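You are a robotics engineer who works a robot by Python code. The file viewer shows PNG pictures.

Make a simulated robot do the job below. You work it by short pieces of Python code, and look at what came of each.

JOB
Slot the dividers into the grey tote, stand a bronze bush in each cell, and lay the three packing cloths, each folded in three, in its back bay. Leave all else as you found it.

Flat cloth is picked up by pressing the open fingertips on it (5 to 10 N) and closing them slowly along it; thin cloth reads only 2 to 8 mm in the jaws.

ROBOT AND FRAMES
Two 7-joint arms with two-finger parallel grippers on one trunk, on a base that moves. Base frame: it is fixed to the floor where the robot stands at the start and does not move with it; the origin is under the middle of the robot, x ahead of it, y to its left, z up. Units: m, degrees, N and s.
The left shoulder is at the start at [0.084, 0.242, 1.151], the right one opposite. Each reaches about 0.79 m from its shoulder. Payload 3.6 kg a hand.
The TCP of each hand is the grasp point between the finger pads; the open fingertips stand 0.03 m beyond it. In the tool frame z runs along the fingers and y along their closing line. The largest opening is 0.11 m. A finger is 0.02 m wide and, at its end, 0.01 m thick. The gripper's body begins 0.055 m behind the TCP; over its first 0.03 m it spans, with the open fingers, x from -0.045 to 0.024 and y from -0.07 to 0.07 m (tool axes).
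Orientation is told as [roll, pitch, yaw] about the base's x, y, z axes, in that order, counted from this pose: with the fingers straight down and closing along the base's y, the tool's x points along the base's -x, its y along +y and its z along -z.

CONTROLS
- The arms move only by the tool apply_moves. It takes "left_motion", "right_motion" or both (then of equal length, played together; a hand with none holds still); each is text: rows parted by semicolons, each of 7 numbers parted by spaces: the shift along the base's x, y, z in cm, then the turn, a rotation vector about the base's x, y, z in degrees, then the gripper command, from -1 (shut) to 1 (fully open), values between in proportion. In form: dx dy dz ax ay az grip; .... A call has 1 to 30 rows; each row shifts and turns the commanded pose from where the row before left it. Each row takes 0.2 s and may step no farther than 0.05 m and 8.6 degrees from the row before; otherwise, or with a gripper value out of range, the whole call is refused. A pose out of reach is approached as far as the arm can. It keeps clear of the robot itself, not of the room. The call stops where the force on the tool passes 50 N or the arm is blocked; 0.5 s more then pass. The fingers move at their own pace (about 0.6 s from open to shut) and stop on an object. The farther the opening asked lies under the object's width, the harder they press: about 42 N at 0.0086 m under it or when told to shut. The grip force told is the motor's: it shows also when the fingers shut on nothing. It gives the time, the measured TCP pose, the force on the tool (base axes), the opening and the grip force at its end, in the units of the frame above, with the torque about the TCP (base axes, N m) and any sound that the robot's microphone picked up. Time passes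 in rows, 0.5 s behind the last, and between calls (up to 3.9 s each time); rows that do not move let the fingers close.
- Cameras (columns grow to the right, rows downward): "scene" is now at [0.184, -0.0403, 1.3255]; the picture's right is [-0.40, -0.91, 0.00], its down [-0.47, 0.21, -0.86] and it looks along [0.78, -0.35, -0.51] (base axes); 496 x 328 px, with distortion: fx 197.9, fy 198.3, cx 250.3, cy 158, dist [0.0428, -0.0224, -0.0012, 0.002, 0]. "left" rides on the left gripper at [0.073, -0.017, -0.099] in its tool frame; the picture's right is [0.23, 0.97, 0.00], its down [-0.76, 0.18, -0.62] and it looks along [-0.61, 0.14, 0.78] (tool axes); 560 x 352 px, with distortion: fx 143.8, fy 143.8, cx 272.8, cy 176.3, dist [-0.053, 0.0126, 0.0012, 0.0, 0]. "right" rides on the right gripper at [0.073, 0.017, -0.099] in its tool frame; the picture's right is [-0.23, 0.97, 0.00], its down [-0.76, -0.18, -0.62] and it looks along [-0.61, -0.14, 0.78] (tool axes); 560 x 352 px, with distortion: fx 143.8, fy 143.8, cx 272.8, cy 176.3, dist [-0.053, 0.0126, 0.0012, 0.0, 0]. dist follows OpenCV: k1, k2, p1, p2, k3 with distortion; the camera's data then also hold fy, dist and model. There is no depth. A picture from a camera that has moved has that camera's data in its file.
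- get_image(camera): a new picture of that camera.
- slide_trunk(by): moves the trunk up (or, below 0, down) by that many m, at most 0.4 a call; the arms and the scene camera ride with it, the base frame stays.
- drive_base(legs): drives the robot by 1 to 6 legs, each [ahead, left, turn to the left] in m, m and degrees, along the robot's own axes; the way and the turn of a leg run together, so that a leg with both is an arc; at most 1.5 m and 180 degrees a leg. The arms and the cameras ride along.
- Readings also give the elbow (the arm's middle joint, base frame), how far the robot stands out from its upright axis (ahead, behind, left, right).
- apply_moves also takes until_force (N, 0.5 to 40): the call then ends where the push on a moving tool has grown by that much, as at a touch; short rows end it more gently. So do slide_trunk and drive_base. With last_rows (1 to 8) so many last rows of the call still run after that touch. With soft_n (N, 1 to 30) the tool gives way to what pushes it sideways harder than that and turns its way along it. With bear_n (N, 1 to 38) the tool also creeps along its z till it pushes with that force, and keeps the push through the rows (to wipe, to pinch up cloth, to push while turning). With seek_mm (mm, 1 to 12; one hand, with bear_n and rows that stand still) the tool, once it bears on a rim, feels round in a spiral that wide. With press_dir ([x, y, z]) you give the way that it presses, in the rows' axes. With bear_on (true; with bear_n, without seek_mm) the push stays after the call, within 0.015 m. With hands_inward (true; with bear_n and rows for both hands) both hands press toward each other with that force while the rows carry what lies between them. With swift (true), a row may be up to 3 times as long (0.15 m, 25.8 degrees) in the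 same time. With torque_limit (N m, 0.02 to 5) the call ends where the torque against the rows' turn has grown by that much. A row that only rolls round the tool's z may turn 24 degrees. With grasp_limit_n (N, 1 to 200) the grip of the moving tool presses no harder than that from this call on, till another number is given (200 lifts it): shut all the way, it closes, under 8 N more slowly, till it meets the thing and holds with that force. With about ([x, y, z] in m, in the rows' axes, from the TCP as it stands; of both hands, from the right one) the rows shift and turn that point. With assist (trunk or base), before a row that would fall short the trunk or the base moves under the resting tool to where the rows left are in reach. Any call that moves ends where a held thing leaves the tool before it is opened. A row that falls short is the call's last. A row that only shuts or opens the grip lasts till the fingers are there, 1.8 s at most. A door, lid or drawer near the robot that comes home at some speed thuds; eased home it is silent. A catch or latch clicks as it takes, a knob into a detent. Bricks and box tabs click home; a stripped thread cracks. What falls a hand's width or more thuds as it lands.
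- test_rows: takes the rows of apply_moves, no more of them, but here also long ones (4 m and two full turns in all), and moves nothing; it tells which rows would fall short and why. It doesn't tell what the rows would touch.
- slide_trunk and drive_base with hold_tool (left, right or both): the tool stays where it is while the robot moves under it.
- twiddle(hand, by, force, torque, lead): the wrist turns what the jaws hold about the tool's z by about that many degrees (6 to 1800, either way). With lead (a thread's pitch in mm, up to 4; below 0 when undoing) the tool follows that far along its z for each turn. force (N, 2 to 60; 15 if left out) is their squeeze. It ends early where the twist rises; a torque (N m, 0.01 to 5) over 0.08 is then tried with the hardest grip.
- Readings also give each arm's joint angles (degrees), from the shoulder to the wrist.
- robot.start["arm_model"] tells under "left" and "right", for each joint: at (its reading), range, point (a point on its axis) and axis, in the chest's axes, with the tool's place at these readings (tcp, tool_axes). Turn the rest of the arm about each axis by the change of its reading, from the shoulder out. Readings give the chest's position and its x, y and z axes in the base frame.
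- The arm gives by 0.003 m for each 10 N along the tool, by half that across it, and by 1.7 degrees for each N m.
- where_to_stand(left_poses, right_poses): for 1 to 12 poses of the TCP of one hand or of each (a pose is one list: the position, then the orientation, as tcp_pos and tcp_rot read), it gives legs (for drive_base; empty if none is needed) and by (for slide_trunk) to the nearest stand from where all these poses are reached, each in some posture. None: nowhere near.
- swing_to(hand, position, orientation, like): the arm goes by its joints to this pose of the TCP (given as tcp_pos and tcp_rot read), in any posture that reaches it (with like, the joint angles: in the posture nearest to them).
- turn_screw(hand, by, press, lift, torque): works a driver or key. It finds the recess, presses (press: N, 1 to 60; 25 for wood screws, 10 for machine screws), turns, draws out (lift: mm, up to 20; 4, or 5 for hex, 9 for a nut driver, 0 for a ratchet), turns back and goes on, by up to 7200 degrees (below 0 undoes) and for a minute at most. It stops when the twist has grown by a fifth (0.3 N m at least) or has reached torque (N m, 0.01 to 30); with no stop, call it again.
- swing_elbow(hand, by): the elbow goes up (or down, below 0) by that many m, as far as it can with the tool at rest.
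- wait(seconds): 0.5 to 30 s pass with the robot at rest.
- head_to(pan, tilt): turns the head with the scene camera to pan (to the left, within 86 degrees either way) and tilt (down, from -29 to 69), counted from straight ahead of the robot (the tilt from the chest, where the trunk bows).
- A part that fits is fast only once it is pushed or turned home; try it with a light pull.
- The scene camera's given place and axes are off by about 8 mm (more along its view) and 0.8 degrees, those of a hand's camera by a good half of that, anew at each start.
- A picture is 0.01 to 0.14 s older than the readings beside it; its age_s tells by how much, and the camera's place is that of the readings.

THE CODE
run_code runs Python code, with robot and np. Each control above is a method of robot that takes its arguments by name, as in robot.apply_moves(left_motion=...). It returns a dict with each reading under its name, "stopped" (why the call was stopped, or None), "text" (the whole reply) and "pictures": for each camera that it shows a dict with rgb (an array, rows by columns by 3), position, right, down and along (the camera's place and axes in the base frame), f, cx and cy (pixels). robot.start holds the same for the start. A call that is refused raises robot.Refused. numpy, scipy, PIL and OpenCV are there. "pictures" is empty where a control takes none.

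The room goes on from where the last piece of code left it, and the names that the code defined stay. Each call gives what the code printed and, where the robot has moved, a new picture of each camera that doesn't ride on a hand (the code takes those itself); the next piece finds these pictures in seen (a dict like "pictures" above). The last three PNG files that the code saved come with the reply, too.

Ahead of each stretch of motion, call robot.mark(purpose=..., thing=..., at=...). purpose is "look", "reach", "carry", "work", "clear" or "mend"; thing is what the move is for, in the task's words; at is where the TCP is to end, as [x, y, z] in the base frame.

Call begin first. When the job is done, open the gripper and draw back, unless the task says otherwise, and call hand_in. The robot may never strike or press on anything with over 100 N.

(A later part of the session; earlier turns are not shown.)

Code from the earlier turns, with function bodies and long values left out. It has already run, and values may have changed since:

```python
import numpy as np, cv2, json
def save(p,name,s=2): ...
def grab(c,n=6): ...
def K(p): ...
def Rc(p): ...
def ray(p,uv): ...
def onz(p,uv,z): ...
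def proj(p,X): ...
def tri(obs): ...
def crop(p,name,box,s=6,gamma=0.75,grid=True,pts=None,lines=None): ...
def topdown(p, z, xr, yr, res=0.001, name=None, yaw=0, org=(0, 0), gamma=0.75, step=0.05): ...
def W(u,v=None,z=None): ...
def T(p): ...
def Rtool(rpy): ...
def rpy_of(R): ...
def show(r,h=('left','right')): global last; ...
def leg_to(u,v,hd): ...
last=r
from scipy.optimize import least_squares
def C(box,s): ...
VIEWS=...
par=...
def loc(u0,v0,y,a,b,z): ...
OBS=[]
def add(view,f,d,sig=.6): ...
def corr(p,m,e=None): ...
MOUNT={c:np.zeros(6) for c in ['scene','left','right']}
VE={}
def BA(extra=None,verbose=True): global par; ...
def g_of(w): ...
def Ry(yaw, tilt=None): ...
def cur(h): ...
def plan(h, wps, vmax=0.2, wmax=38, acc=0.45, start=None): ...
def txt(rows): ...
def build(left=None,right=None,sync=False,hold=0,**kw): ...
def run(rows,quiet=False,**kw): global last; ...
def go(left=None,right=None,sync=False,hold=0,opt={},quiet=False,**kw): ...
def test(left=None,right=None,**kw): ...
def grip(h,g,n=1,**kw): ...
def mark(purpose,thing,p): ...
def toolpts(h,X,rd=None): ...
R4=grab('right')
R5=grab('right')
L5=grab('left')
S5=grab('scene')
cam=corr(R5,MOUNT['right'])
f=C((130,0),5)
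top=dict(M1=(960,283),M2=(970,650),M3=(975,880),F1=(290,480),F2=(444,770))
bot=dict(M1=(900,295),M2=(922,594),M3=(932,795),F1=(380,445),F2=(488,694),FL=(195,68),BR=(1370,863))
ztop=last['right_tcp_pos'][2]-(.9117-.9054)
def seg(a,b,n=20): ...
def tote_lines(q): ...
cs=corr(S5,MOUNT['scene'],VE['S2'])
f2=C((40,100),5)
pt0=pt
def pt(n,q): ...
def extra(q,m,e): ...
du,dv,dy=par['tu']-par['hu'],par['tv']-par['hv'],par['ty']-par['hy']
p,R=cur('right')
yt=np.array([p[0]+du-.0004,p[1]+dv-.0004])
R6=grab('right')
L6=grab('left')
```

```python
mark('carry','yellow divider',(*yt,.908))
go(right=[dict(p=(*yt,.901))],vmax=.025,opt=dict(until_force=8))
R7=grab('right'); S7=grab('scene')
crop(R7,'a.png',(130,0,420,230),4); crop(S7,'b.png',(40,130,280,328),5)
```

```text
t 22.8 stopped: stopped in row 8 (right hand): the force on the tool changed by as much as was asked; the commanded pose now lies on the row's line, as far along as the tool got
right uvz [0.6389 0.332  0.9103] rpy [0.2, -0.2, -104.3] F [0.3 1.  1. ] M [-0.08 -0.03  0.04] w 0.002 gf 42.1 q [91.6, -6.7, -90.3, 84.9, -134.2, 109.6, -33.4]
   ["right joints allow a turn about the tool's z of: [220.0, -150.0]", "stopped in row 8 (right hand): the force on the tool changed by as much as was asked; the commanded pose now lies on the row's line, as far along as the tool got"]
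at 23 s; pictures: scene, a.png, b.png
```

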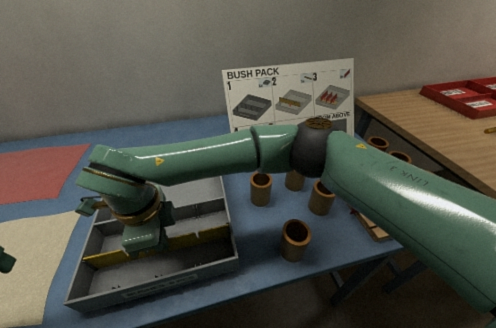

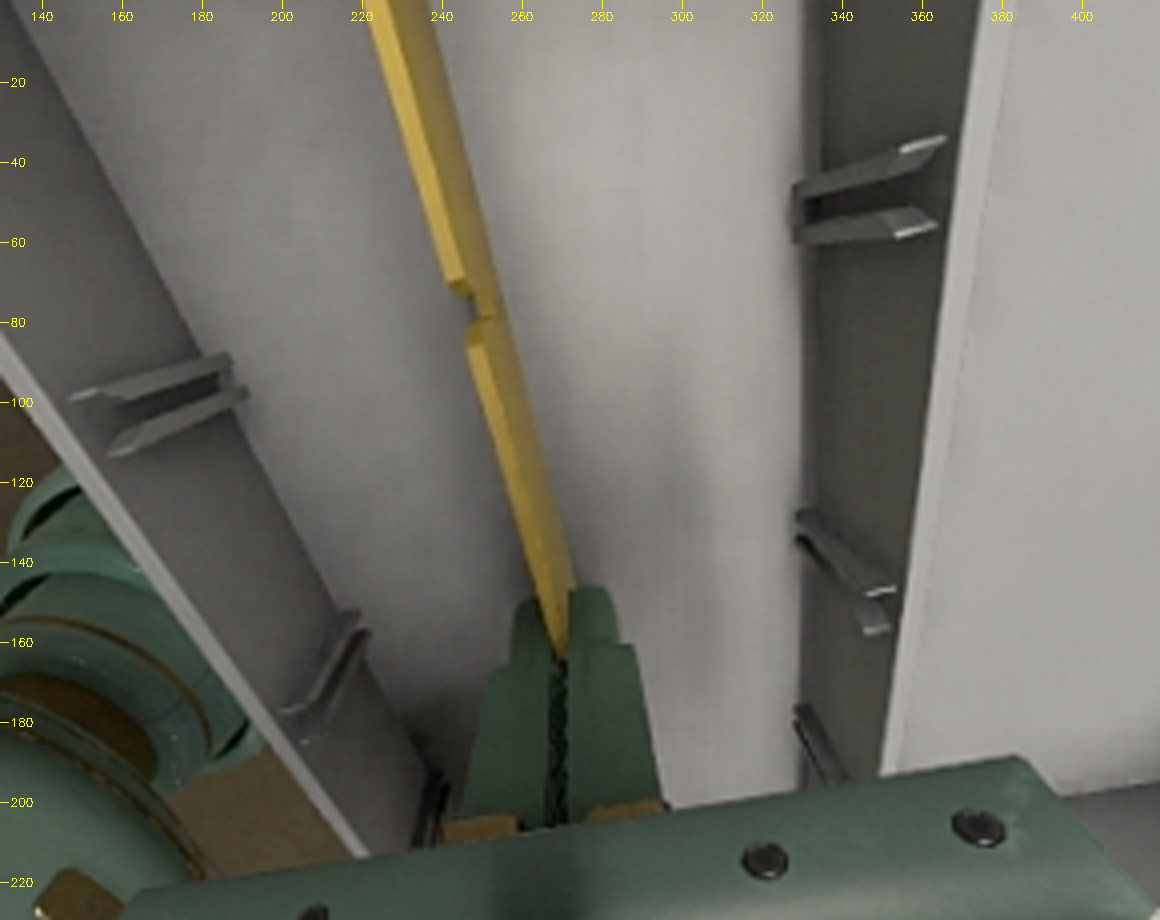

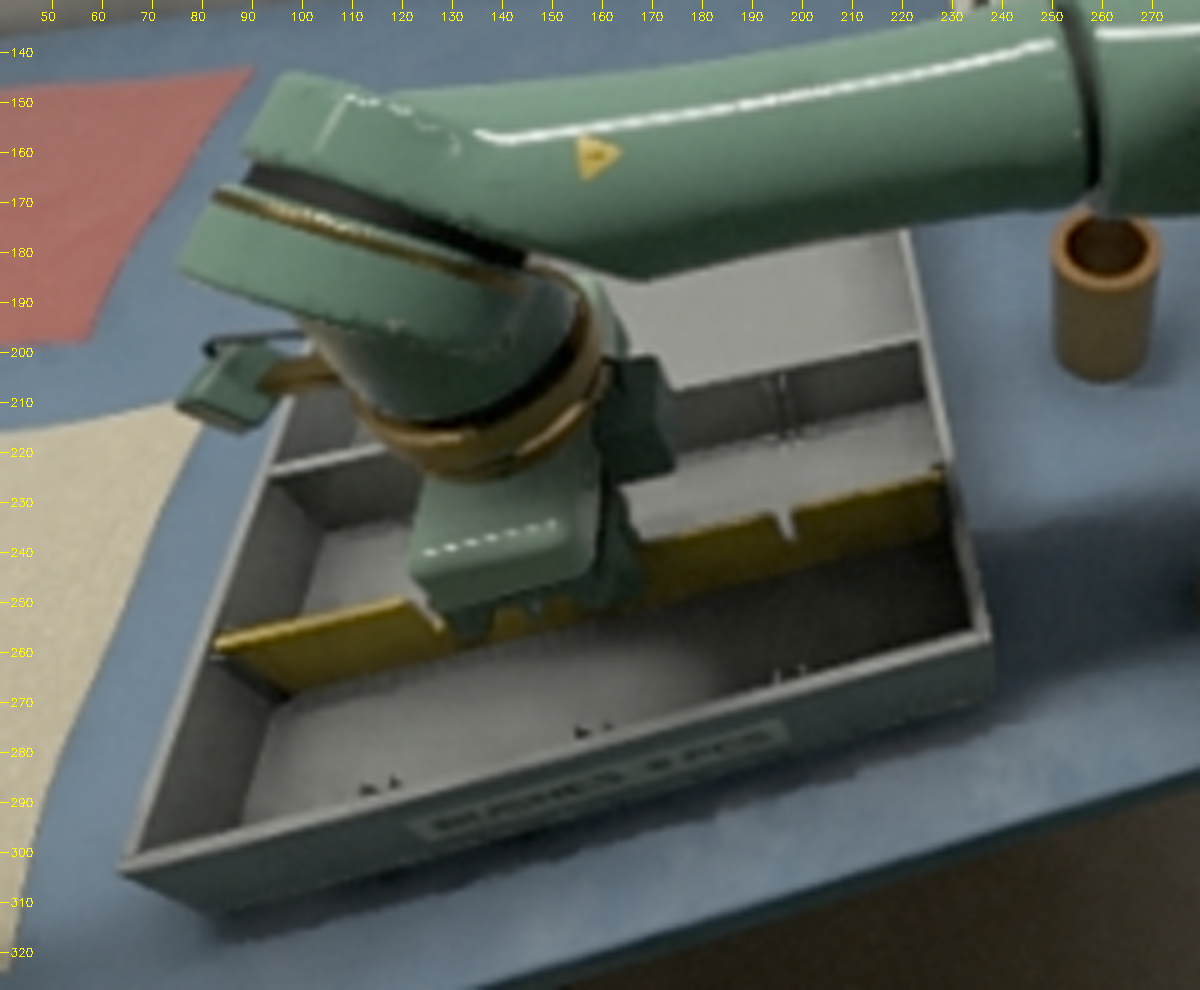

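```python
rd7=last
cam=corr(R7,MOUNT['right']); f=C((130,0),4)
print(T(onz(cam,[f(919,187),f(102,424),f(455,279),f(475,346),f(878,610)],.9025)))
cam=corr(R4,MOUNT['right']); f=C((180,0),5)
print('red1',T(onz(cam,[f(746,293),f(738,990)],.9051)),'red2',T(onz(cam,[f(1098,500),f(975,948)],.9051)))
mark('clear','yellow divider',(.639,.332,.99))
grip('right',g_of(.022),quiet=True)
def fetch_red(u):
    p,_=cur('right')
    mark('reach','red divider',(u,-.2046,.911))
    go(right=[dict(p=(p[0],p[1],.995),r=.04,v=.15),dict(p=(u,-.2046,.995),R=Ry(-90.4),g=g_of(.026),r=.045),dict(p=(u,-.2046,.911),v=.12)],vmax=.22)
fetch_red(.6186)
R8=grab('right'); S8=grab('scene')
crop(R8,'a.png',(180,0,400,230),4); crop(S8,'b.png',(40,130,280,328),5)
```

```text
[[0.7074 0.4036 0.9025]
 [0.5709 0.4032 0.9025]
 [0.6387 0.4076 0.9025]
 [0.6388 0.3983 0.9025]
 [0.7074 0.3324 0.9025]]
red1 [[ 0.6196 -0.113   0.9051]
 [ 0.6182 -0.2348  0.9051]] red2 [[ 0.6676 -0.1461  0.9051]
 [ 0.6678 -0.2337  0.9051]]
t 27.9 stopped: None
right uvz [ 0.618  -0.2048  0.9117] rpy [-0.2, 0.5, -104.2] F [-0.2 -0.  -0.2] M [-0.   -0.02  0.  ] w 0.0251 gf 0.1 q [93.8, 87.1, -92.9, 118.5, -124.3, 98.2, -88.1]
   ["right joints allow a turn about the tool's z of: [260.0, -80.0]"]
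at 28 s; pictures: scene, a.png, b.png
```

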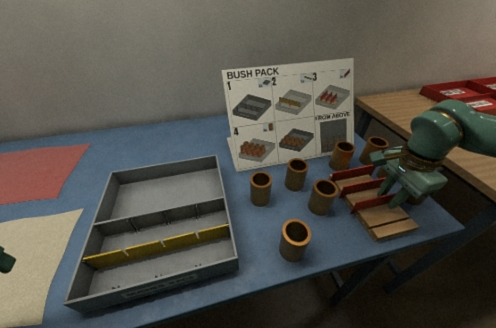

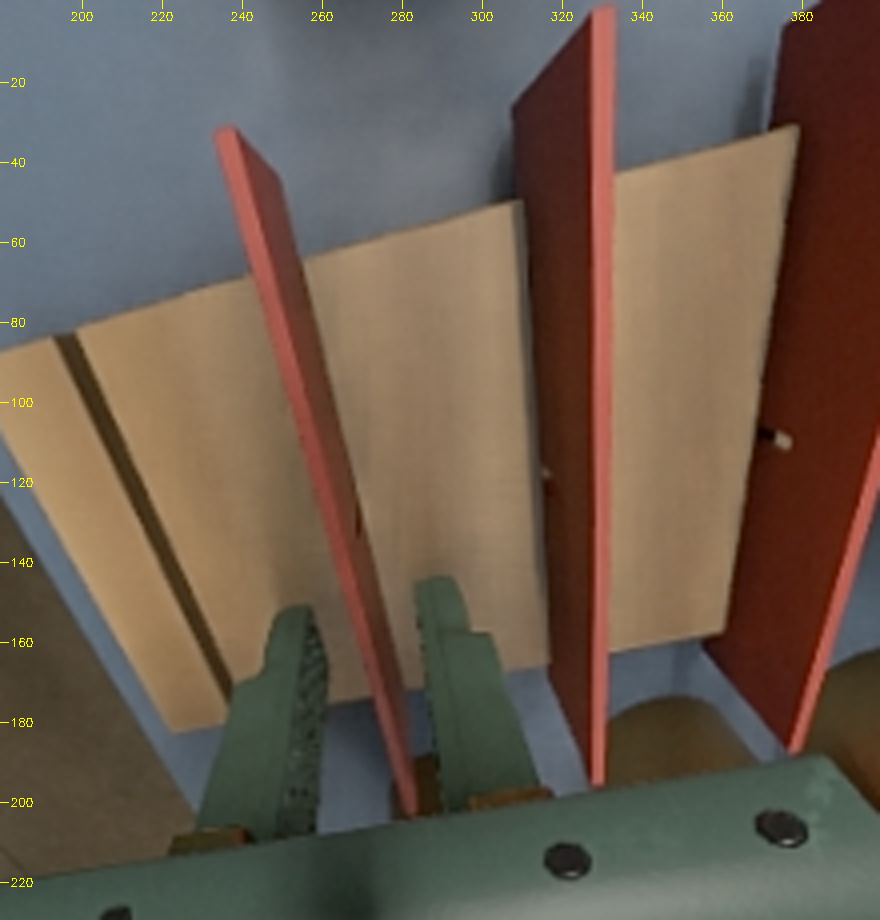

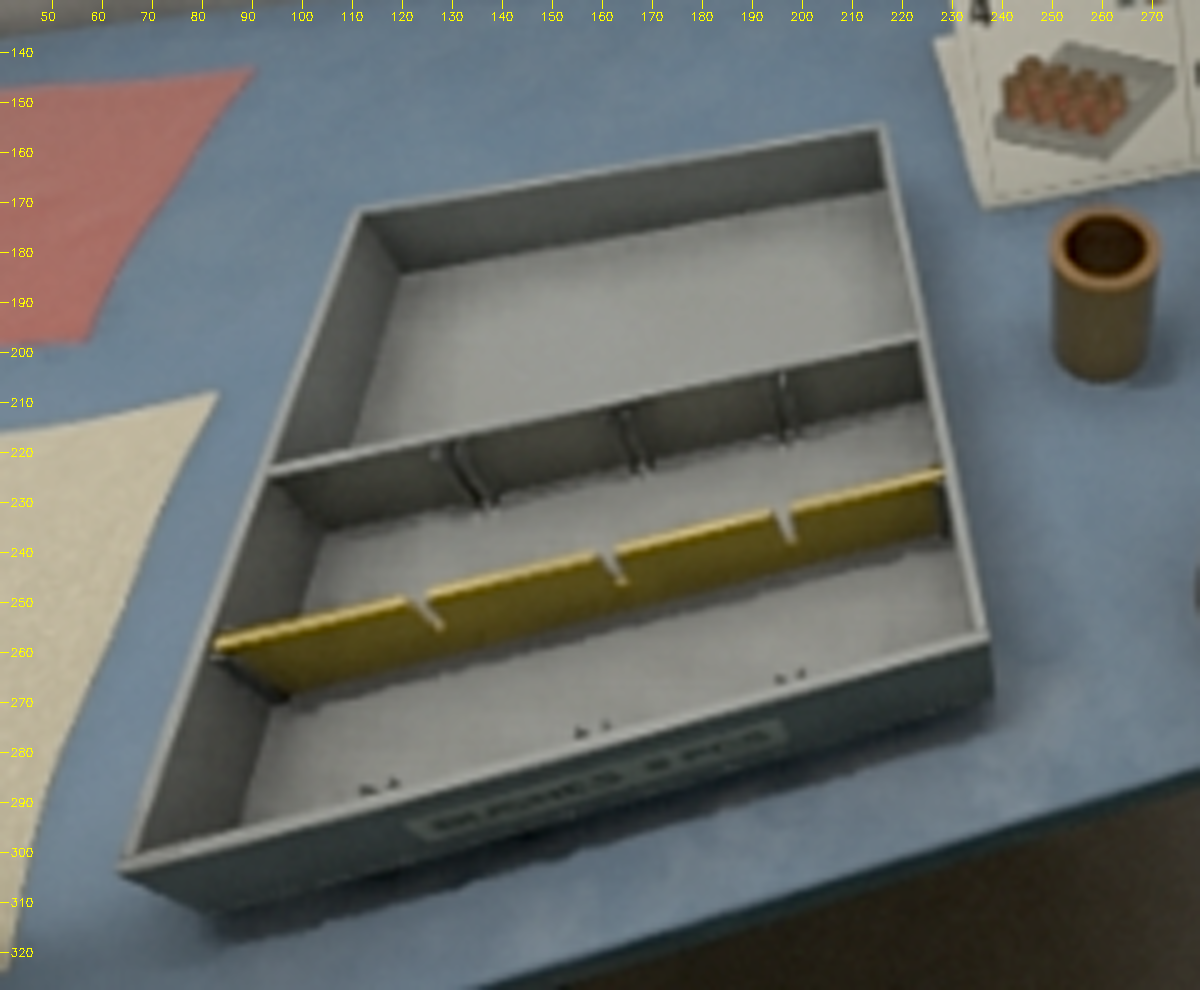

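```python
cam=corr(R8,MOUNT['right']); f=C((180,0),4)
a=T(onz(cam,[f(226,127),f(409,812),f(603,6),f(597,783)],.9051)); print(a)
print('bottom-left', T(onz(cam,[f(513,105)],.8567)))
ru=a[0,0]+(a[1,0]-a[0,0])*(a[0,1]+.2046)/(a[0,1]-a[1,1]); print(ru)
p,_=cur('right')
if abs(ru-p[0])>.0012: run({'right':np.array([np.r_[W(ru-p[0],0,0)*100,0,0,0,g_of(.02)]])},quiet=True)
grip('right',-1)
R9=grab('right'); rd9=last
crop(R9,'a.png',(180,0,400,230),4)
cam=corr(R9,MOUNT['right'])
test(left=[dict(p=(.58,.64,1.03))],right=[dict(p=(p[0],p[1],1.012),r=.04,v=.12),dict(p=(.661,.35,1.012),R=Ry(0),r=.05),dict(p=(.661,.403,.995),r=.015),dict(p=(.661,.403,.968),v=.08)])
```

```text
[[ 0.6197 -0.1118  0.9051]
 [ 0.618  -0.2527  0.9051]
 [ 0.6695 -0.112   0.9051]
 [ 0.6691 -0.2527  0.9051]]
bottom-left [[ 0.6677 -0.1124  0.8567]]
0.6185642063877295
t 28.4 stopped: None
right uvz [ 0.6184 -0.2048  0.9114] rpy [-0.2, 0.5, -104.7] F [ 0.4 -0.2  0.5] M [-0.01 -0.03  0.02] w 0.0017 gf 41.9 q [93.7, 87.0, -92.9, 118.4, -124.3, 98.2, -87.5]
   ["right joints allow a turn about the tool's z of: [260.0, -80.0]"]
rows {'left': 23, 'right': 23}
every row is in reach
at 28 s; pictures: scene, a.png
```

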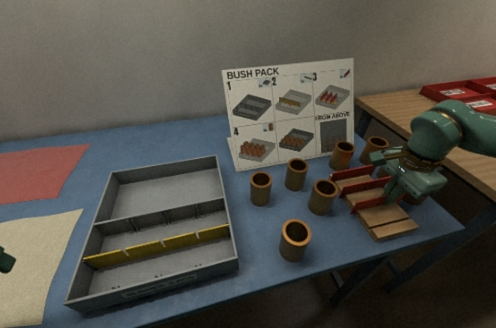

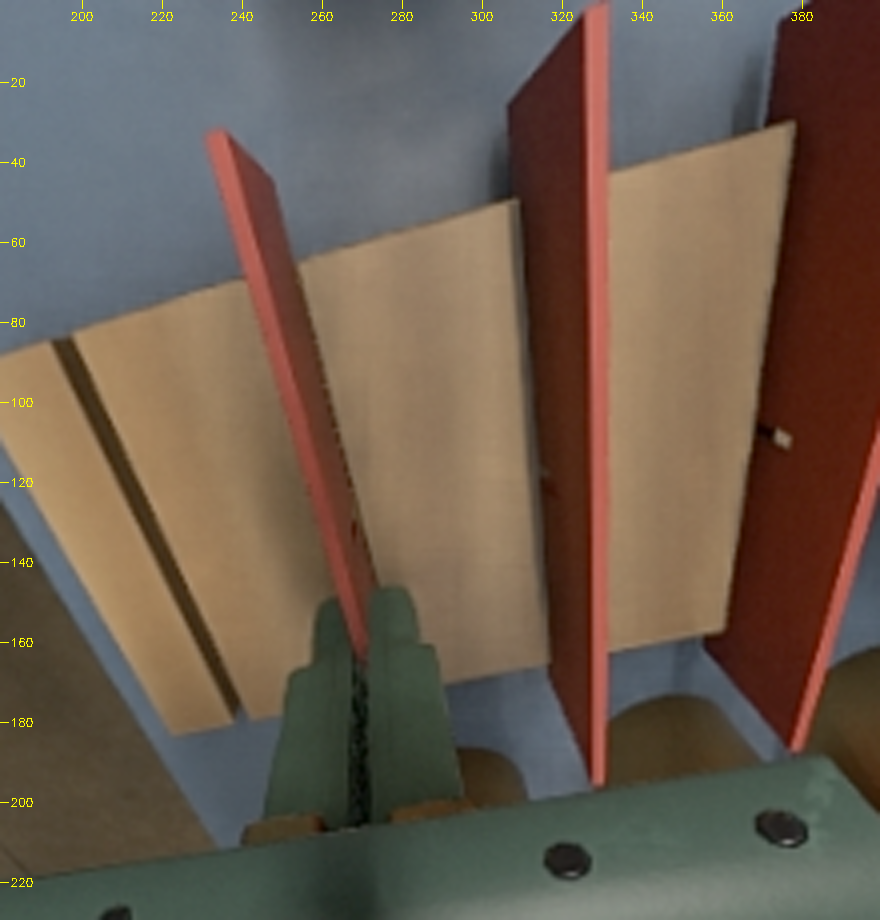

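```python
def carry_red(v,left=None,u=.6615):
    p,_=cur('right')
    mark('carry','red divider',(u,v,.91))
    go(left=left,right=[dict(p=(p[0],p[1],1.012),r=.04,v=.12),dict(p=(u,v-.05,1.012),R=Ry(0),r=.05),dict(p=(u,v,.995),r=.015),dict(p=(u,v,.967),v=.08)])
carry_red(.4032,left=[dict(p=(.58,.64,1.03))])
R10=grab('right'); rd10=last; S10=grab('scene')
crop(R10,'a.png',(130,0,420,230),5); crop(S10,'b.png',(20,130,280,328),5)
```

```text
t 34.2 stopped: None
left uvz [0.5794 0.6404 1.0302] rpy [-0.1, 0.2, -14.0] F [ 0.3 -0.1 -0.3] M [0.01 0.05 0.  ] w 0.1099 gf 0.1 q [110.2, 91.9, -85.3, 125.2, 144.2, -128.0, 79.9]
right uvz [0.6615 0.403  0.9674] rpy [0.0, 0.0, -13.8] F [-0.1  0.2 -0.2] M [-0.03 -0.02  0.01] w 0.0017 gf 41.8 q [104.4, -21.9, -93.9, 60.4, -117.4, 105.6, -131.6]
   ["left joints allow a turn about the tool's z of: [250.0, -90.0]", "right joints allow a turn about the tool's z of: [320.0, -40.0]"]
at 34 s; pictures: scene, a.png, b.png
```

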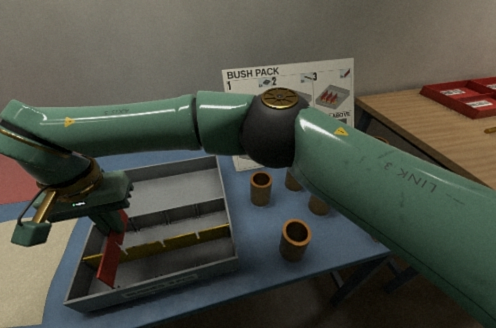

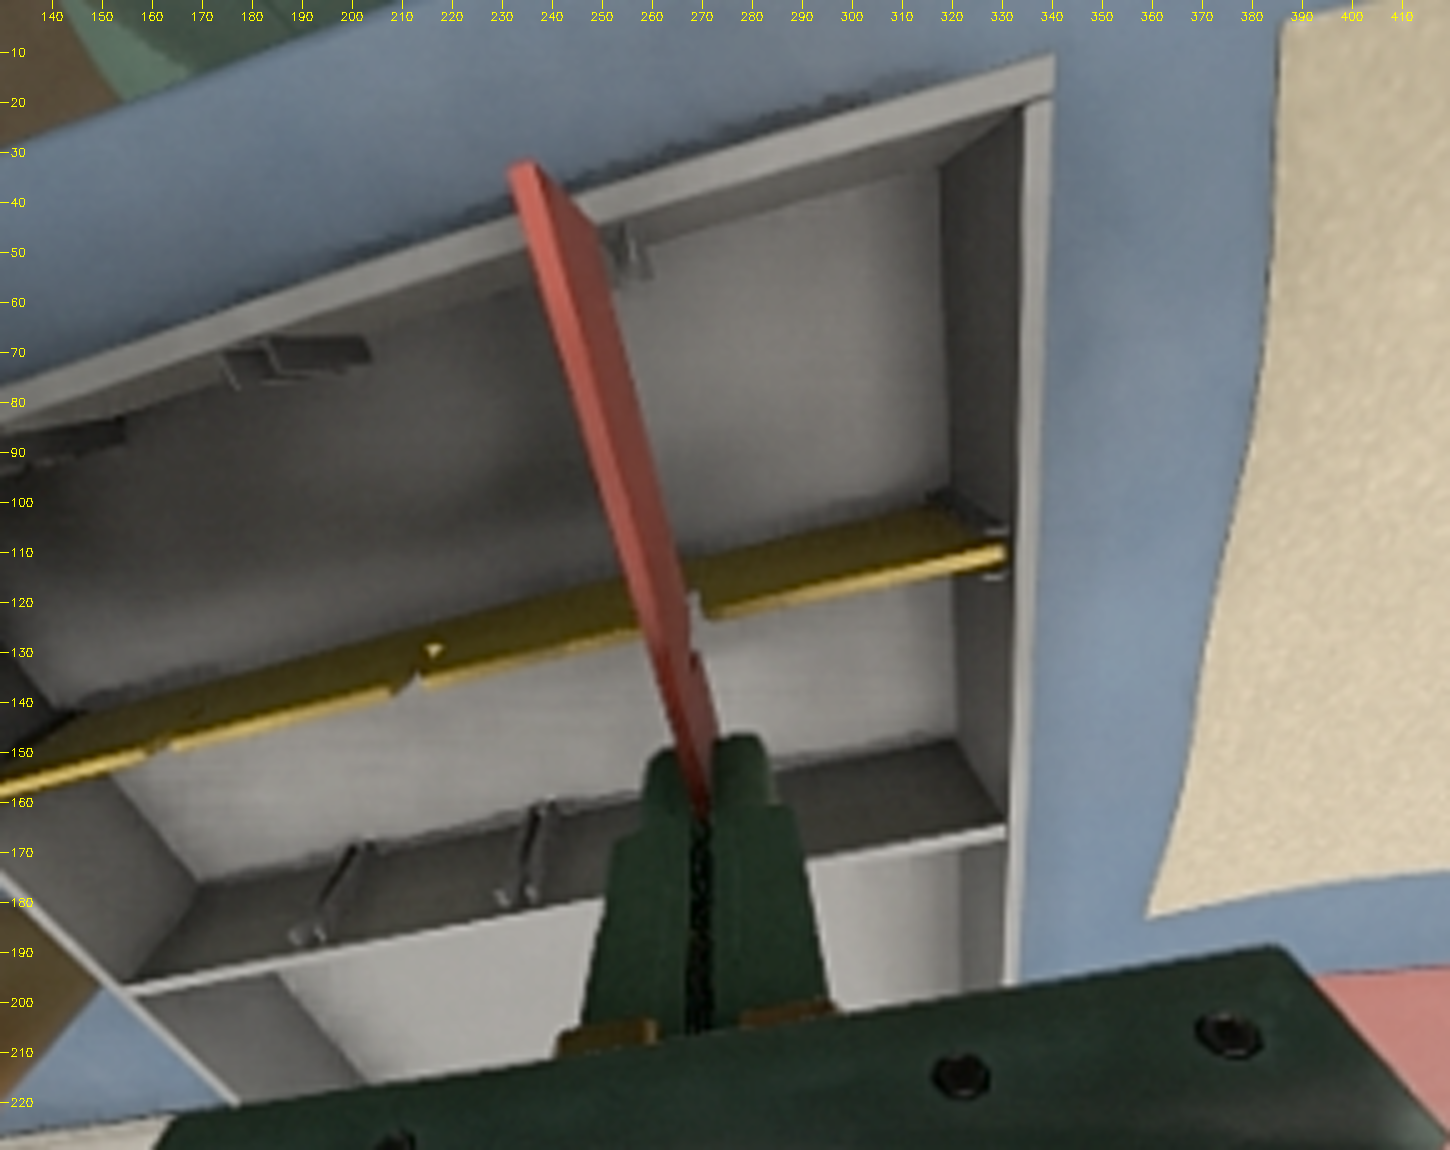

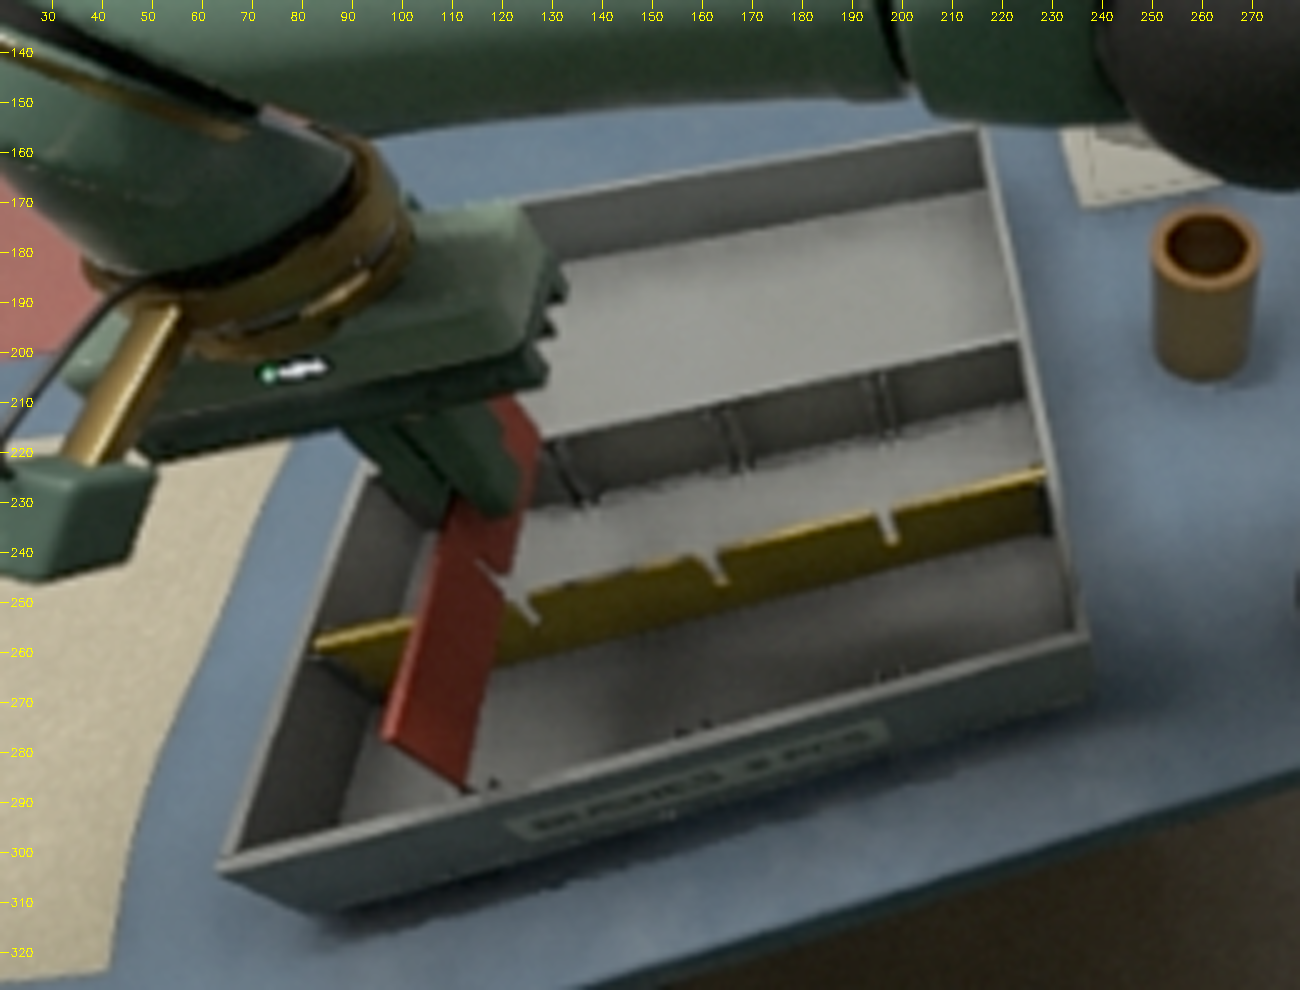

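```python
pt1=pt
def pt(n,q):
    if n[0]=='Y': # seated yellow, top edge
        b={'L':q['yl'],'R':-q['yl'],'1':q['pitch'],'2':0,'3':-q['pitch']}[n[1]]
        return loc(q['tu'],q['tv'],q['ty'],0,b,q['zfl']+q['dtop']-q['dbot'])
    return pt1(n,q)
def localfit(p,c,f,d):
    cam=corr(p,MOUNT[c]); names=list(d); uv=np.array([f(*d[n]) for n in names])
    def mk(x):
        q=dict(par); q['tu']+=x[0]; q['tv']+=x[1]; q['ty']+=x[3]
        for k in('ztop','zfl','zr','zt'): q[k]+=x[2]
        return q
    res=lambda x:(proj(cam,W([pt(n,mk(x)) for n in names]))-uv).ravel()
    s=least_squares(res,np.zeros(4),loss='soft_l1',x_scale=[.001,.001,.001,.3]); q=mk(s.x)
    print('tote u,v,ztop,yaw',np.array([q['tu'],q['tv'],q['ztop'],q['ty']]),dict(zip(names,res(s.x).reshape(-1,2).round(1).tolist())))
    return q,cam
f=C((130,0),5)
q,cam=localfit(R10,'right',f,dict(TitFL=(1022,106),TitML=(1003,824),TitMR=(125,985),TifML=(955,738),TifMR=(200,882),TifFL=(939,166),YL=(1005,553),Y2=(406,689),Y3=(159,751),GtF2=(250,368),GtM2=(517,896),GtM3=(308,935),TotFL=(1055,55)))
zt_=last['right_tcp_pos'][2]-.0063
print('red top front',T(onz(cam,[f(520,164),f(700,812)],zt_)),'bot front, slot',T(onz(cam,[f(590,222),f(692,650)],zt_-.0484)))
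print('slot',pt('Y1',q),pt('GtF1',q),'wall',T(onz(cam,[f(600,223),f(480,262)],q['ztop'])),'yellow',T(onz(cam,[f(704,615),f(630,634)],q['zfl']+.0484)))
crop(R10,'a.png',(215,15,295,145),9,gamma=.6)
```

```text
tote u,v,ztop,yaw [ 0.6418  0.334   0.9062 -0.1044] {'TitFL': [-0.4, 0.3], 'TitML': [0.4, 0.2], 'TitMR': [-0.2, -0.9], 'TifML': [0.3, 0.2], 'TifMR': [1.1, 0.7], 'TifFL': [0.2, -0.2], 'YL': [-0.0, 0.8], 'Y2': [0.5, 0.1], 'Y3': [0.7, -0.3], 'GtF2': [-0.6, -1.3], 'GtM2': [-0.2, 0.4], 'GtM3': [-0.2, 0.1], 'TotFL': [-0.3, -0.1]}
red top front [[0.5703 0.4044 0.9611]
 [0.656  0.4041 0.9611]] bot front, slot [[0.571  0.405  0.9127]
 [0.6447 0.4042 0.9127]]
slot [0.6419 0.4049 0.9041] [0.5739 0.4051 0.9033] wall [[0.5707 0.4059 0.9062]
 [0.5709 0.384  0.9062]] yellow [[0.6405 0.4078 0.9043]
 [0.641  0.3903 0.9043]]
at 34 s; pictures: a.png
```

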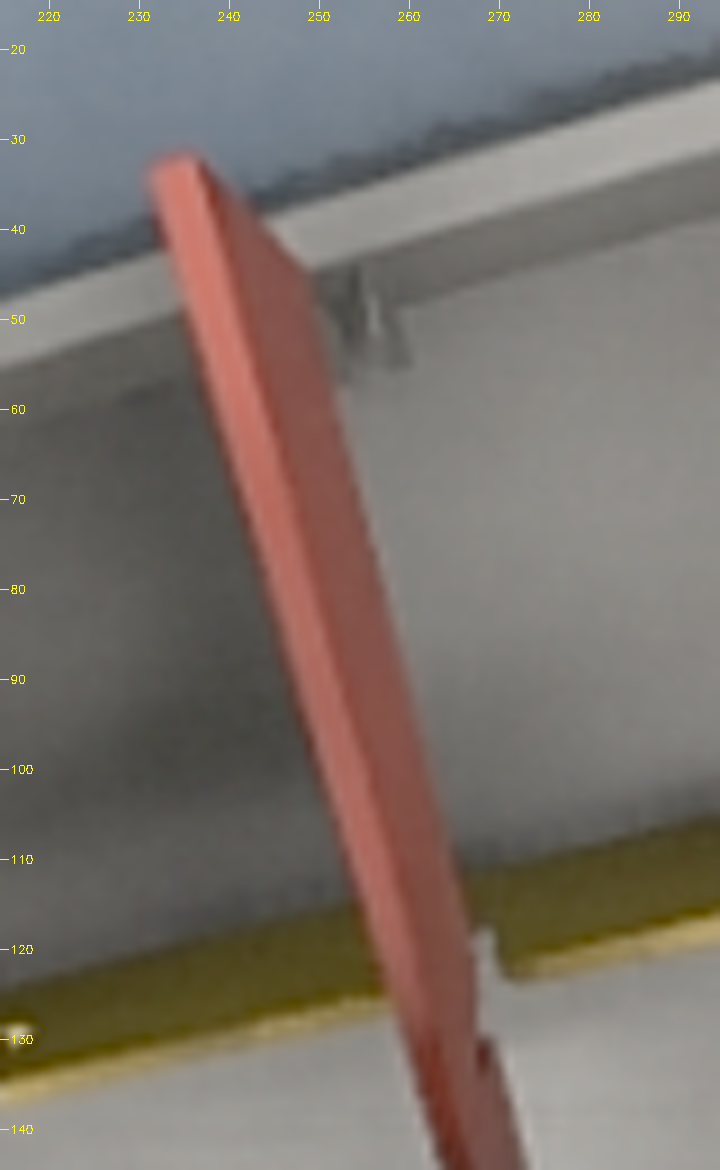

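```python
def seat(du,dv,yaw=0,zend=.902,F=7):
    p,_=cur('right')
    return go(right=[dict(p=(p[0]+du,p[1]+dv,p[2]-.002),R=Ry(yaw),r=.001),dict(p=(p[0]+du,p[1]+dv,zend))],vmax=.025,opt=dict(until_force=F))
seat(.0014,.0004)
R11=grab('right'); S11=grab('scene')
crop(R11,'a.png',(130,0,420,230),4); crop(S11,'b.png',(20,130,280,328),5)
```

```text
t 37.6 stopped: stopped in row 14 (right hand): the force on the tool changed by as much as was asked; the commanded pose now lies on the row's line, as far along as the tool got
right uvz [0.6631 0.4036 0.9092] rpy [0.1, 0.2, -14.2] F [0.7 3.1 1.4] M [0.01 0.08 0.09] w 0.0017 gf 41.3 q [97.7, -22.4, -97.8, 58.8, -119.0, 99.6, -129.2]
   ["right joints allow a turn about the tool's z of: [310.0, -40.0]", "stopped in row 14 (right hand): the force on the tool changed by as much as was asked; the commanded pose now lies on the row's line, as far along as the tool got"]
at 38 s; pictures: scene, a.png, b.png
```

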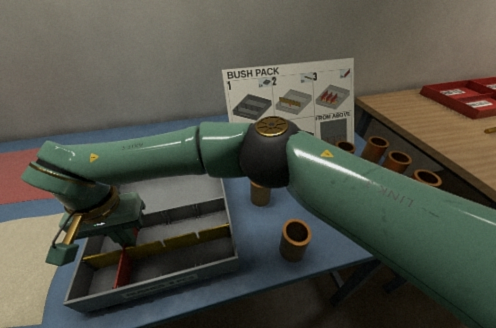

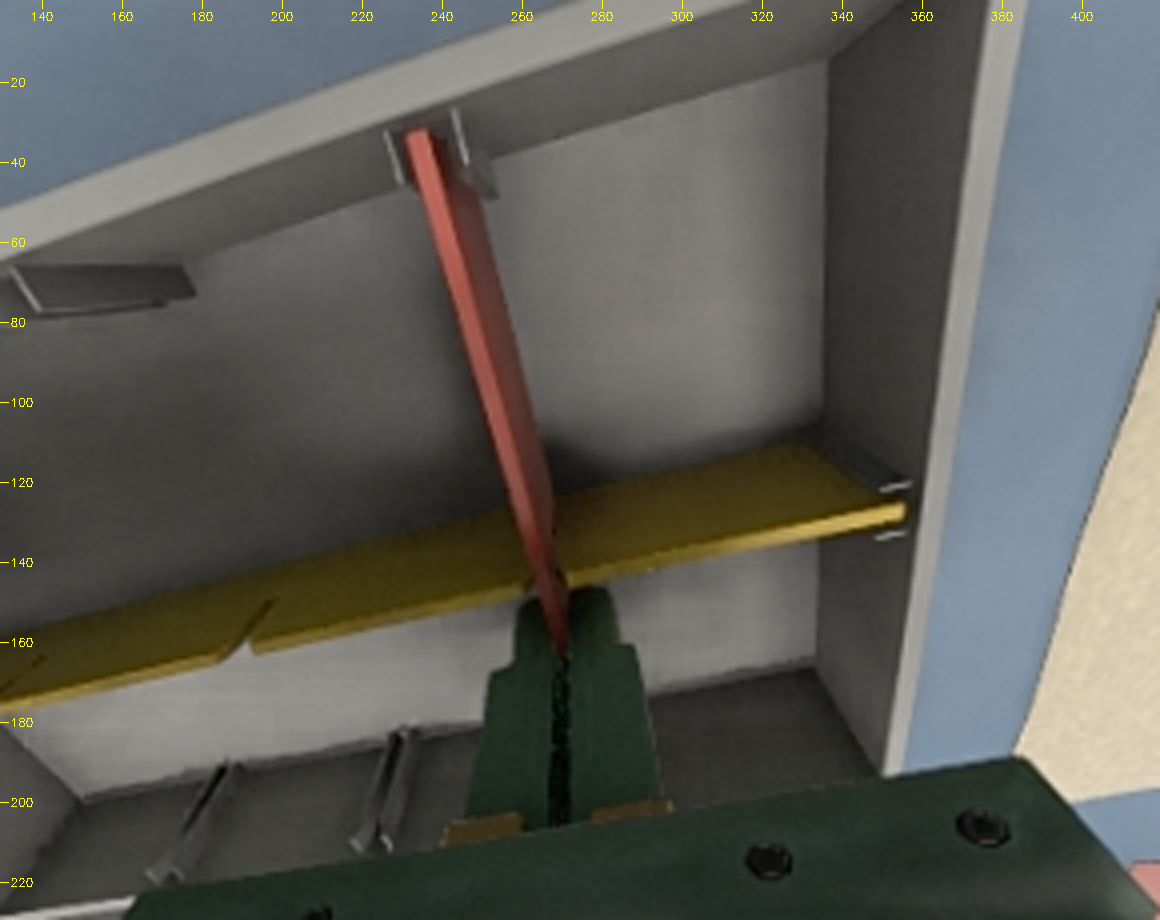

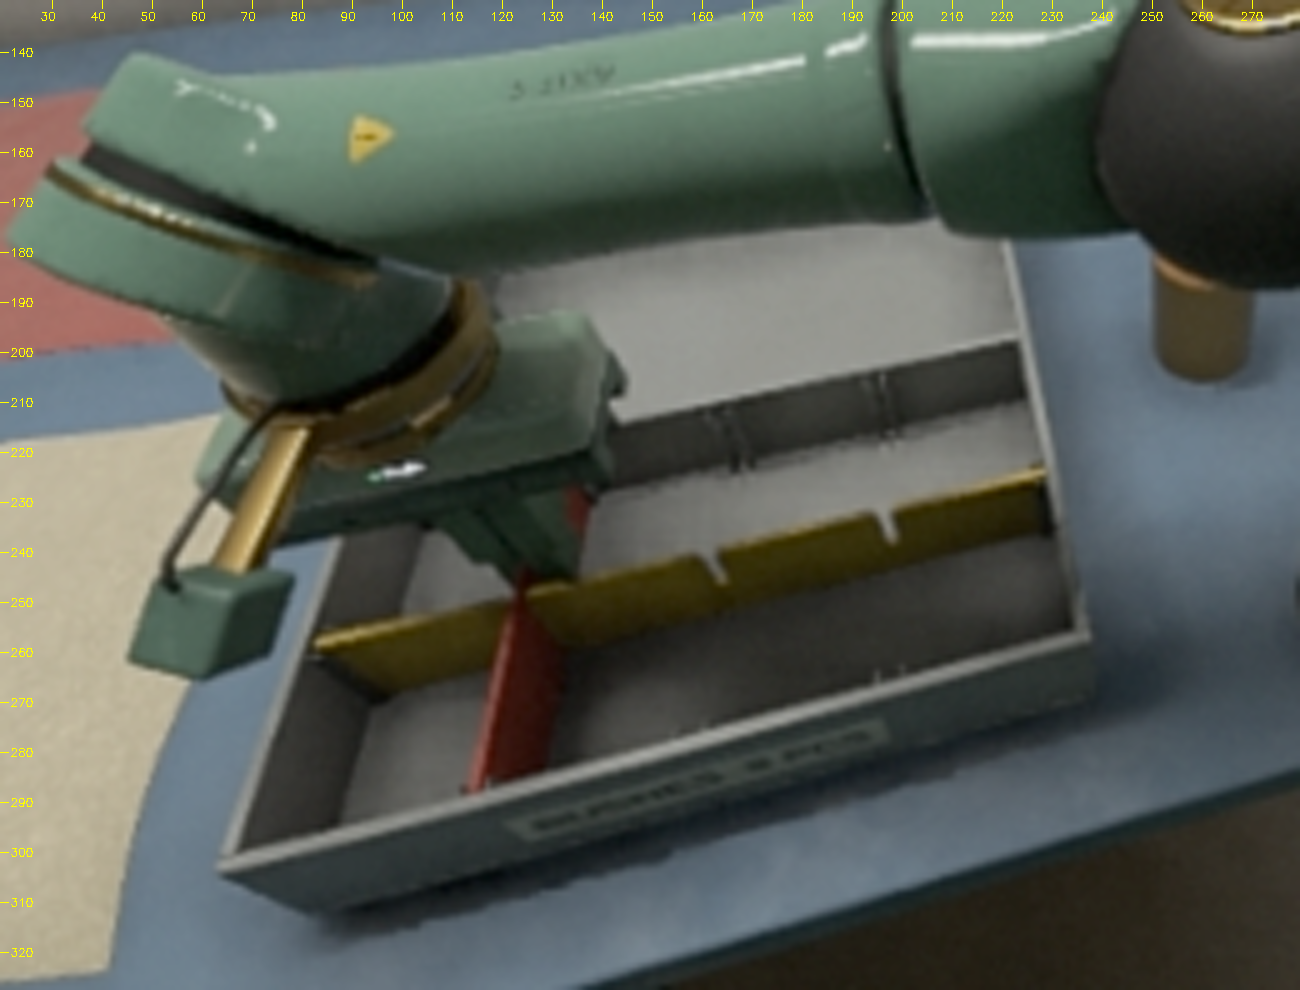

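```python
def red_end(p):
    # top edge of the red plate between the fingers: near end and line, in the table frame
    a=p['rgb'].astype(float); return a
mark('clear','red divider',(.663,.4036,.99))
grip('right',g_of(.022),quiet=True)
fetch_red(.6688)
R12=grab('right'); crop(R12,'a.png',(180,0,400,230),4)
grip('right',-1)
R13=grab('right'); crop(R13,'b.png',(180,0,400,230),4)
```

```text
t 43.1 stopped: None
right uvz [ 0.6681 -0.2049  0.9108] rpy [0.1, 0.1, -104.8] F [-0.2  0.1 -0.2] M [-0.02 -0.04  0.01] w 0.0248 gf 0.2 q [96.2, 78.7, -94.6, 108.3, -123.5, 98.5, -89.4]
   ["right joints allow a turn about the tool's z of: [260.0, -80.0]"]
t 43.6 stopped: None
right uvz [ 0.6686 -0.2049  0.9116] rpy [0.1, 0.1, -104.8] F [-0.1  0.4 -0.1] M [-0.06 -0.01  0.01] w 0.0017 gf 42.3 q [96.3, 78.7, -94.6, 108.2, -123.5, 98.6, -89.5]
   ["right joints allow a turn about the tool's z of: [260.0, -80.0]"]
at 44 s; pictures: scene, a.png, b.png
```

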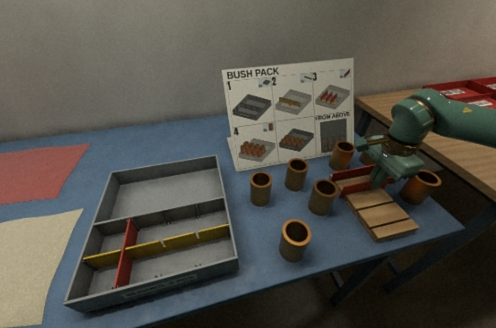

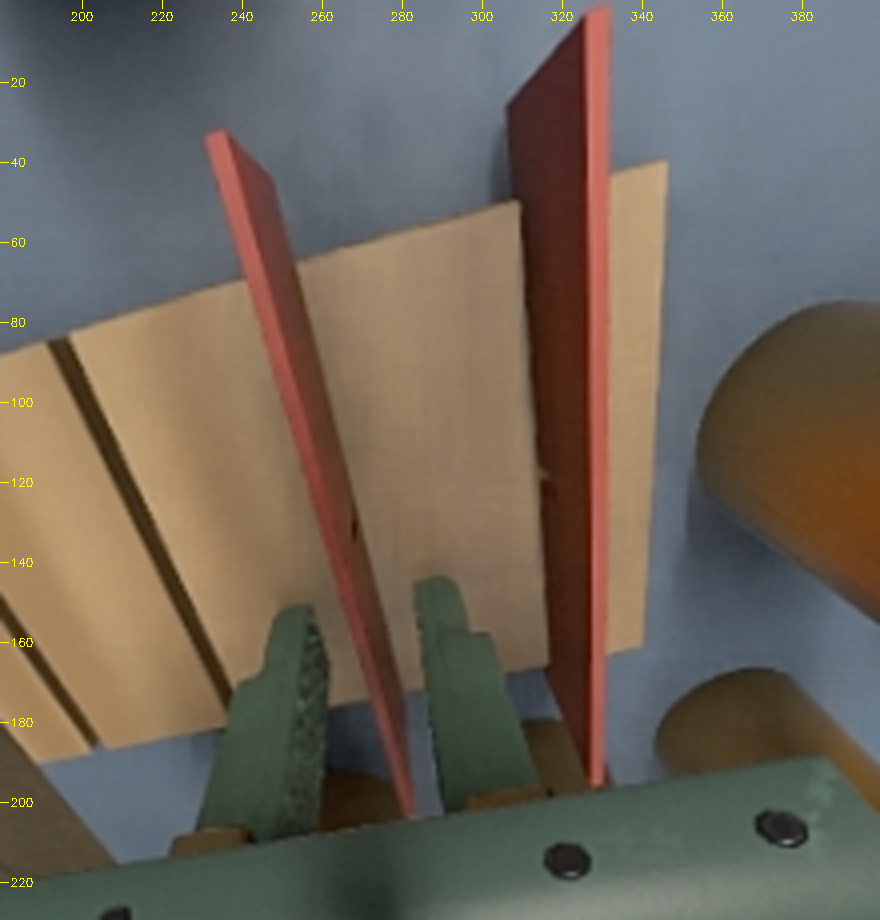

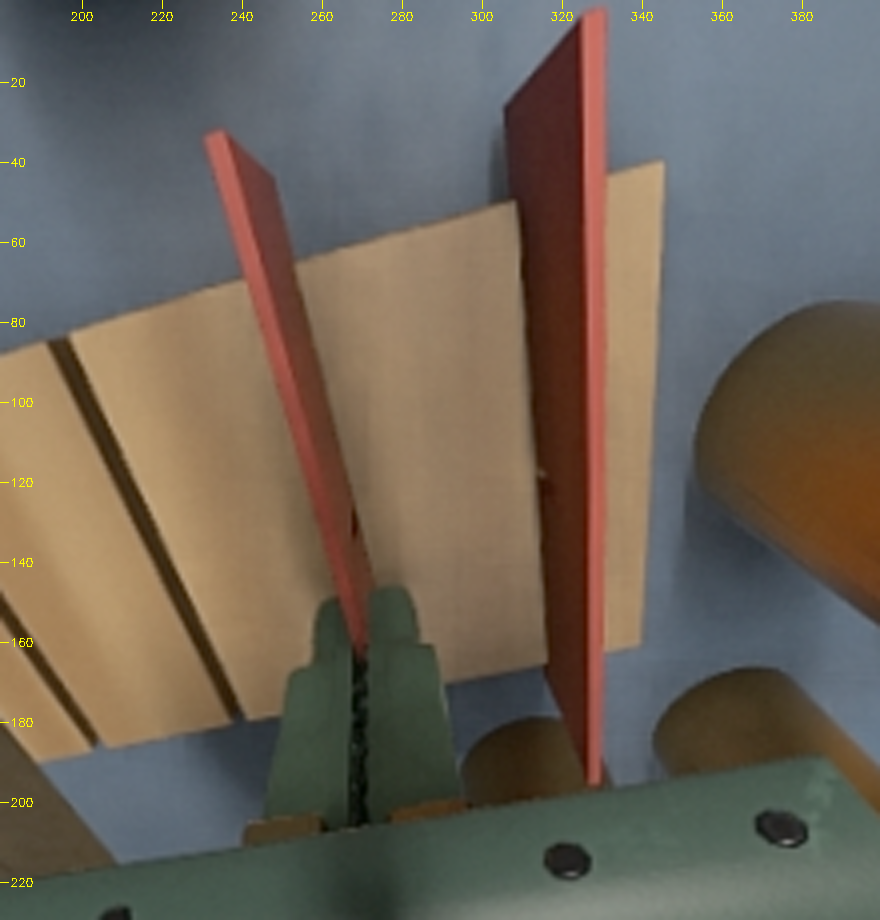

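```python
cam=corr(R13,MOUNT['right']); f=C((180,0),4)
print('red3',T(onz(cam,[f(594,9),f(594,783)],.9051)))
carry_red(.3331,u=.6631)
R14=grab('right'); crop(R14,'a.png',(130,0,420,230),5)
```

```text
red3 [[ 0.7197 -0.1127  0.9051]
 [ 0.7185 -0.2534  0.9051]]
t 48.1 stopped: None
right uvz [0.6641 0.3338 0.9667] rpy [-0.1, 0.1, -14.2] F [-0.   0.1 -0.2] M [-0.01 -0.01  0.01] w 0.0017 gf 42.0 q [104.6, -7.5, -93.8, 79.7, -117.8, 104.7, -125.8]
   ["right joints allow a turn about the tool's z of: [320.0, -50.0]"]
at 48 s; pictures: scene, a.png
```

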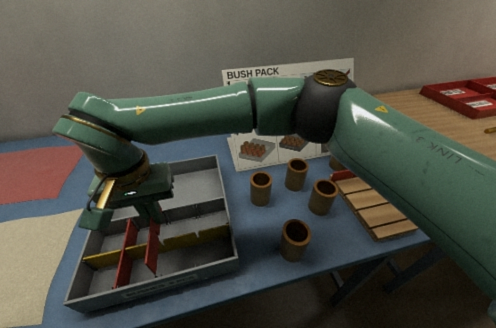

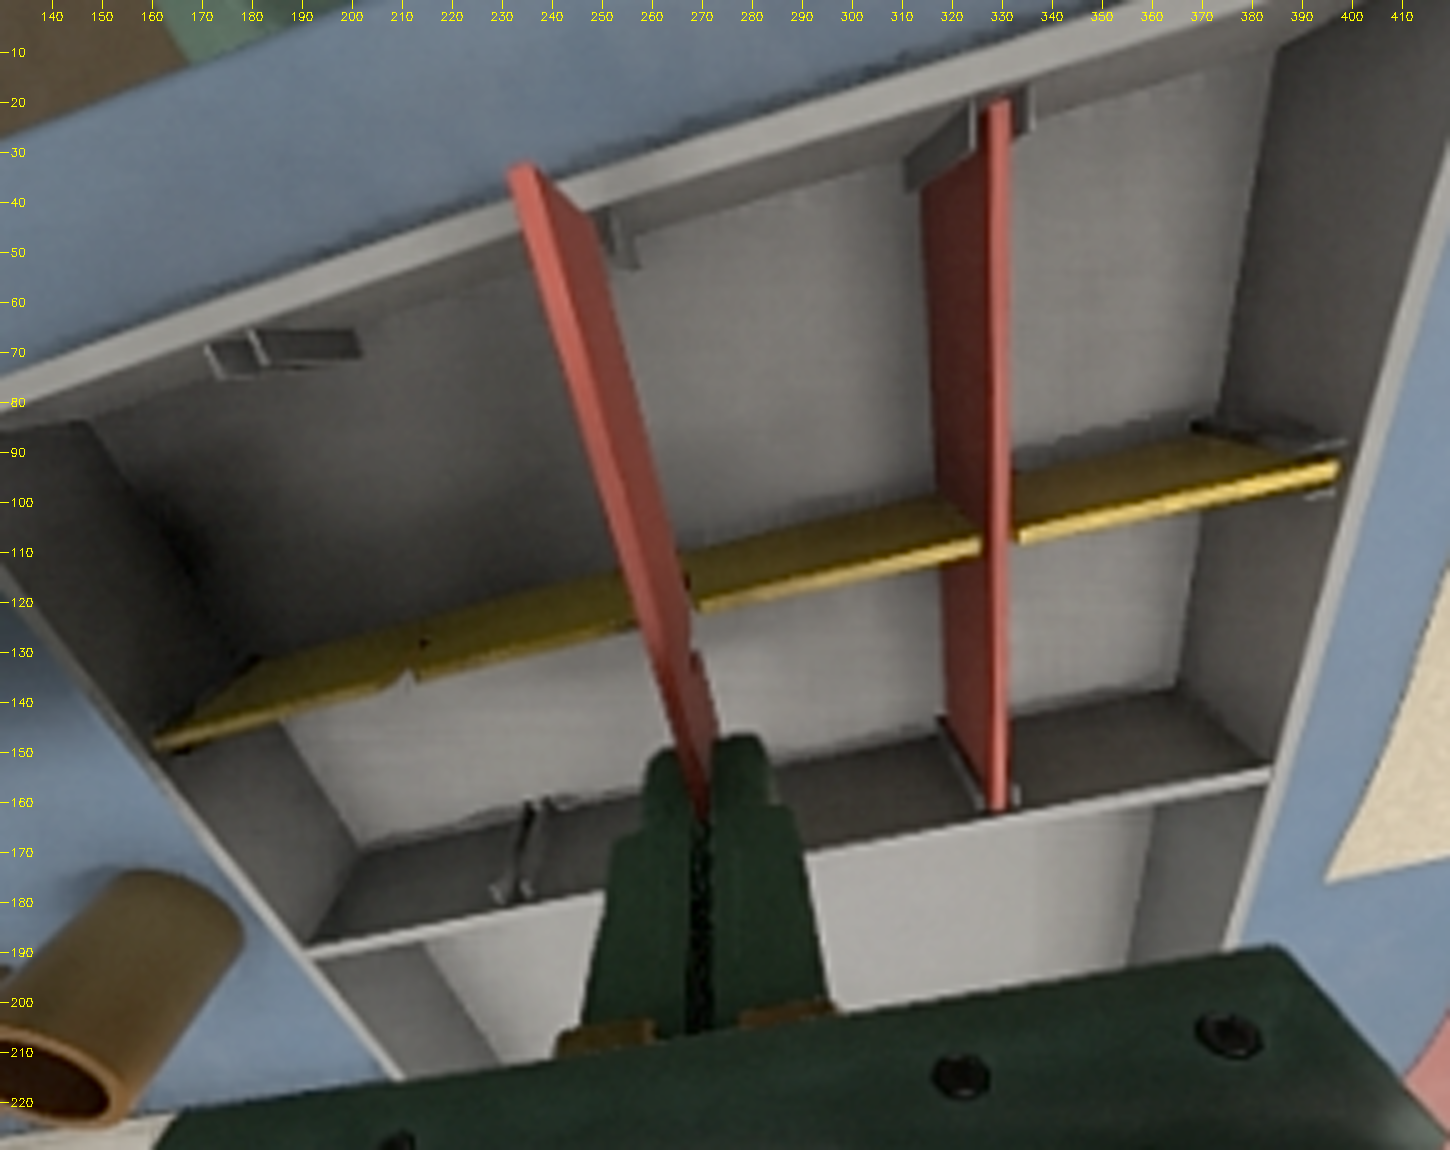

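```python
f=C((130,0),5)
q,cam=localfit(R14,'right',f,dict(TitML=(1272,765),TitMR=(305,946),TifML=(1177,687),TifMR=(360,845),TifFL=(1277,50),TifFR=(88,422),YL=(1338,467),Y1=(998,541),Y3=(398,682),YR=(155,744),GtF3=(236,354),GtF1=(1001,117),GtM3=(512,889)))
zt_=last['right_tcp_pos'][2]-.0063
e=T(onz(cam,[f(520,166),f(700,812)],zt_)); print(e,pt('Y2',q))
du=q['tu']-(e[0,0]+.0697)-.0004; dv=pt('Y2',q)[1]-e[:,1].mean()+.0002; print(du,dv)
assert abs(du)<.002 and abs(dv)<.002
seat(du,dv)
R15=grab('right'); crop(R15,'a.png',(130,0,420,230),4)
```

```text
tote u,v,ztop,yaw [ 0.6417  0.3336  0.9041 -0.0149] {'TitML': [-0.5, 0.2], 'TitMR': [-0.1, -0.7], 'TifML': [-0.5, 0.1], 'TifMR': [0.9, 0.7], 'TifFL': [0.5, -0.7], 'TifFR': [0.6, -0.7], 'YL': [-0.2, 0.9], 'Y1': [0.4, 0.3], 'Y3': [0.1, 0.1], 'YR': [1.2, -0.2], 'GtF3': [-0.6, 0.2], 'GtF1': [-0.6, -0.5], 'GtM3': [-0.5, 0.5]}
[[0.5727 0.3357 0.9604]
 [0.6582 0.3349 0.9604]] [0.6417 0.3336 0.902 ]
-0.0010600583775031587 -0.0015396347217340512
t 51.5 stopped: stopped in row 14 (right hand): the force on the tool changed by as much as was asked; the commanded pose now lies on the row's line, as far along as the tool got
right uvz [0.663  0.3323 0.9086] rpy [0.4, 0.2, -14.2] F [0.6 0.5 2. ] M [-0.01  0.15  0.03] w 0.0017 gf 41.7 q [97.7, -7.3, -96.7, 79.6, -121.9, 99.8, -123.4]
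   ["right joints allow a turn about the tool's z of: [310.0, -50.0]", "stopped in row 14 (right hand): the force on the tool changed by as much as was asked; the commanded pose now lies on the row's line, as far along as the tool got"]
at 52 s; pictures: scene, a.png
```

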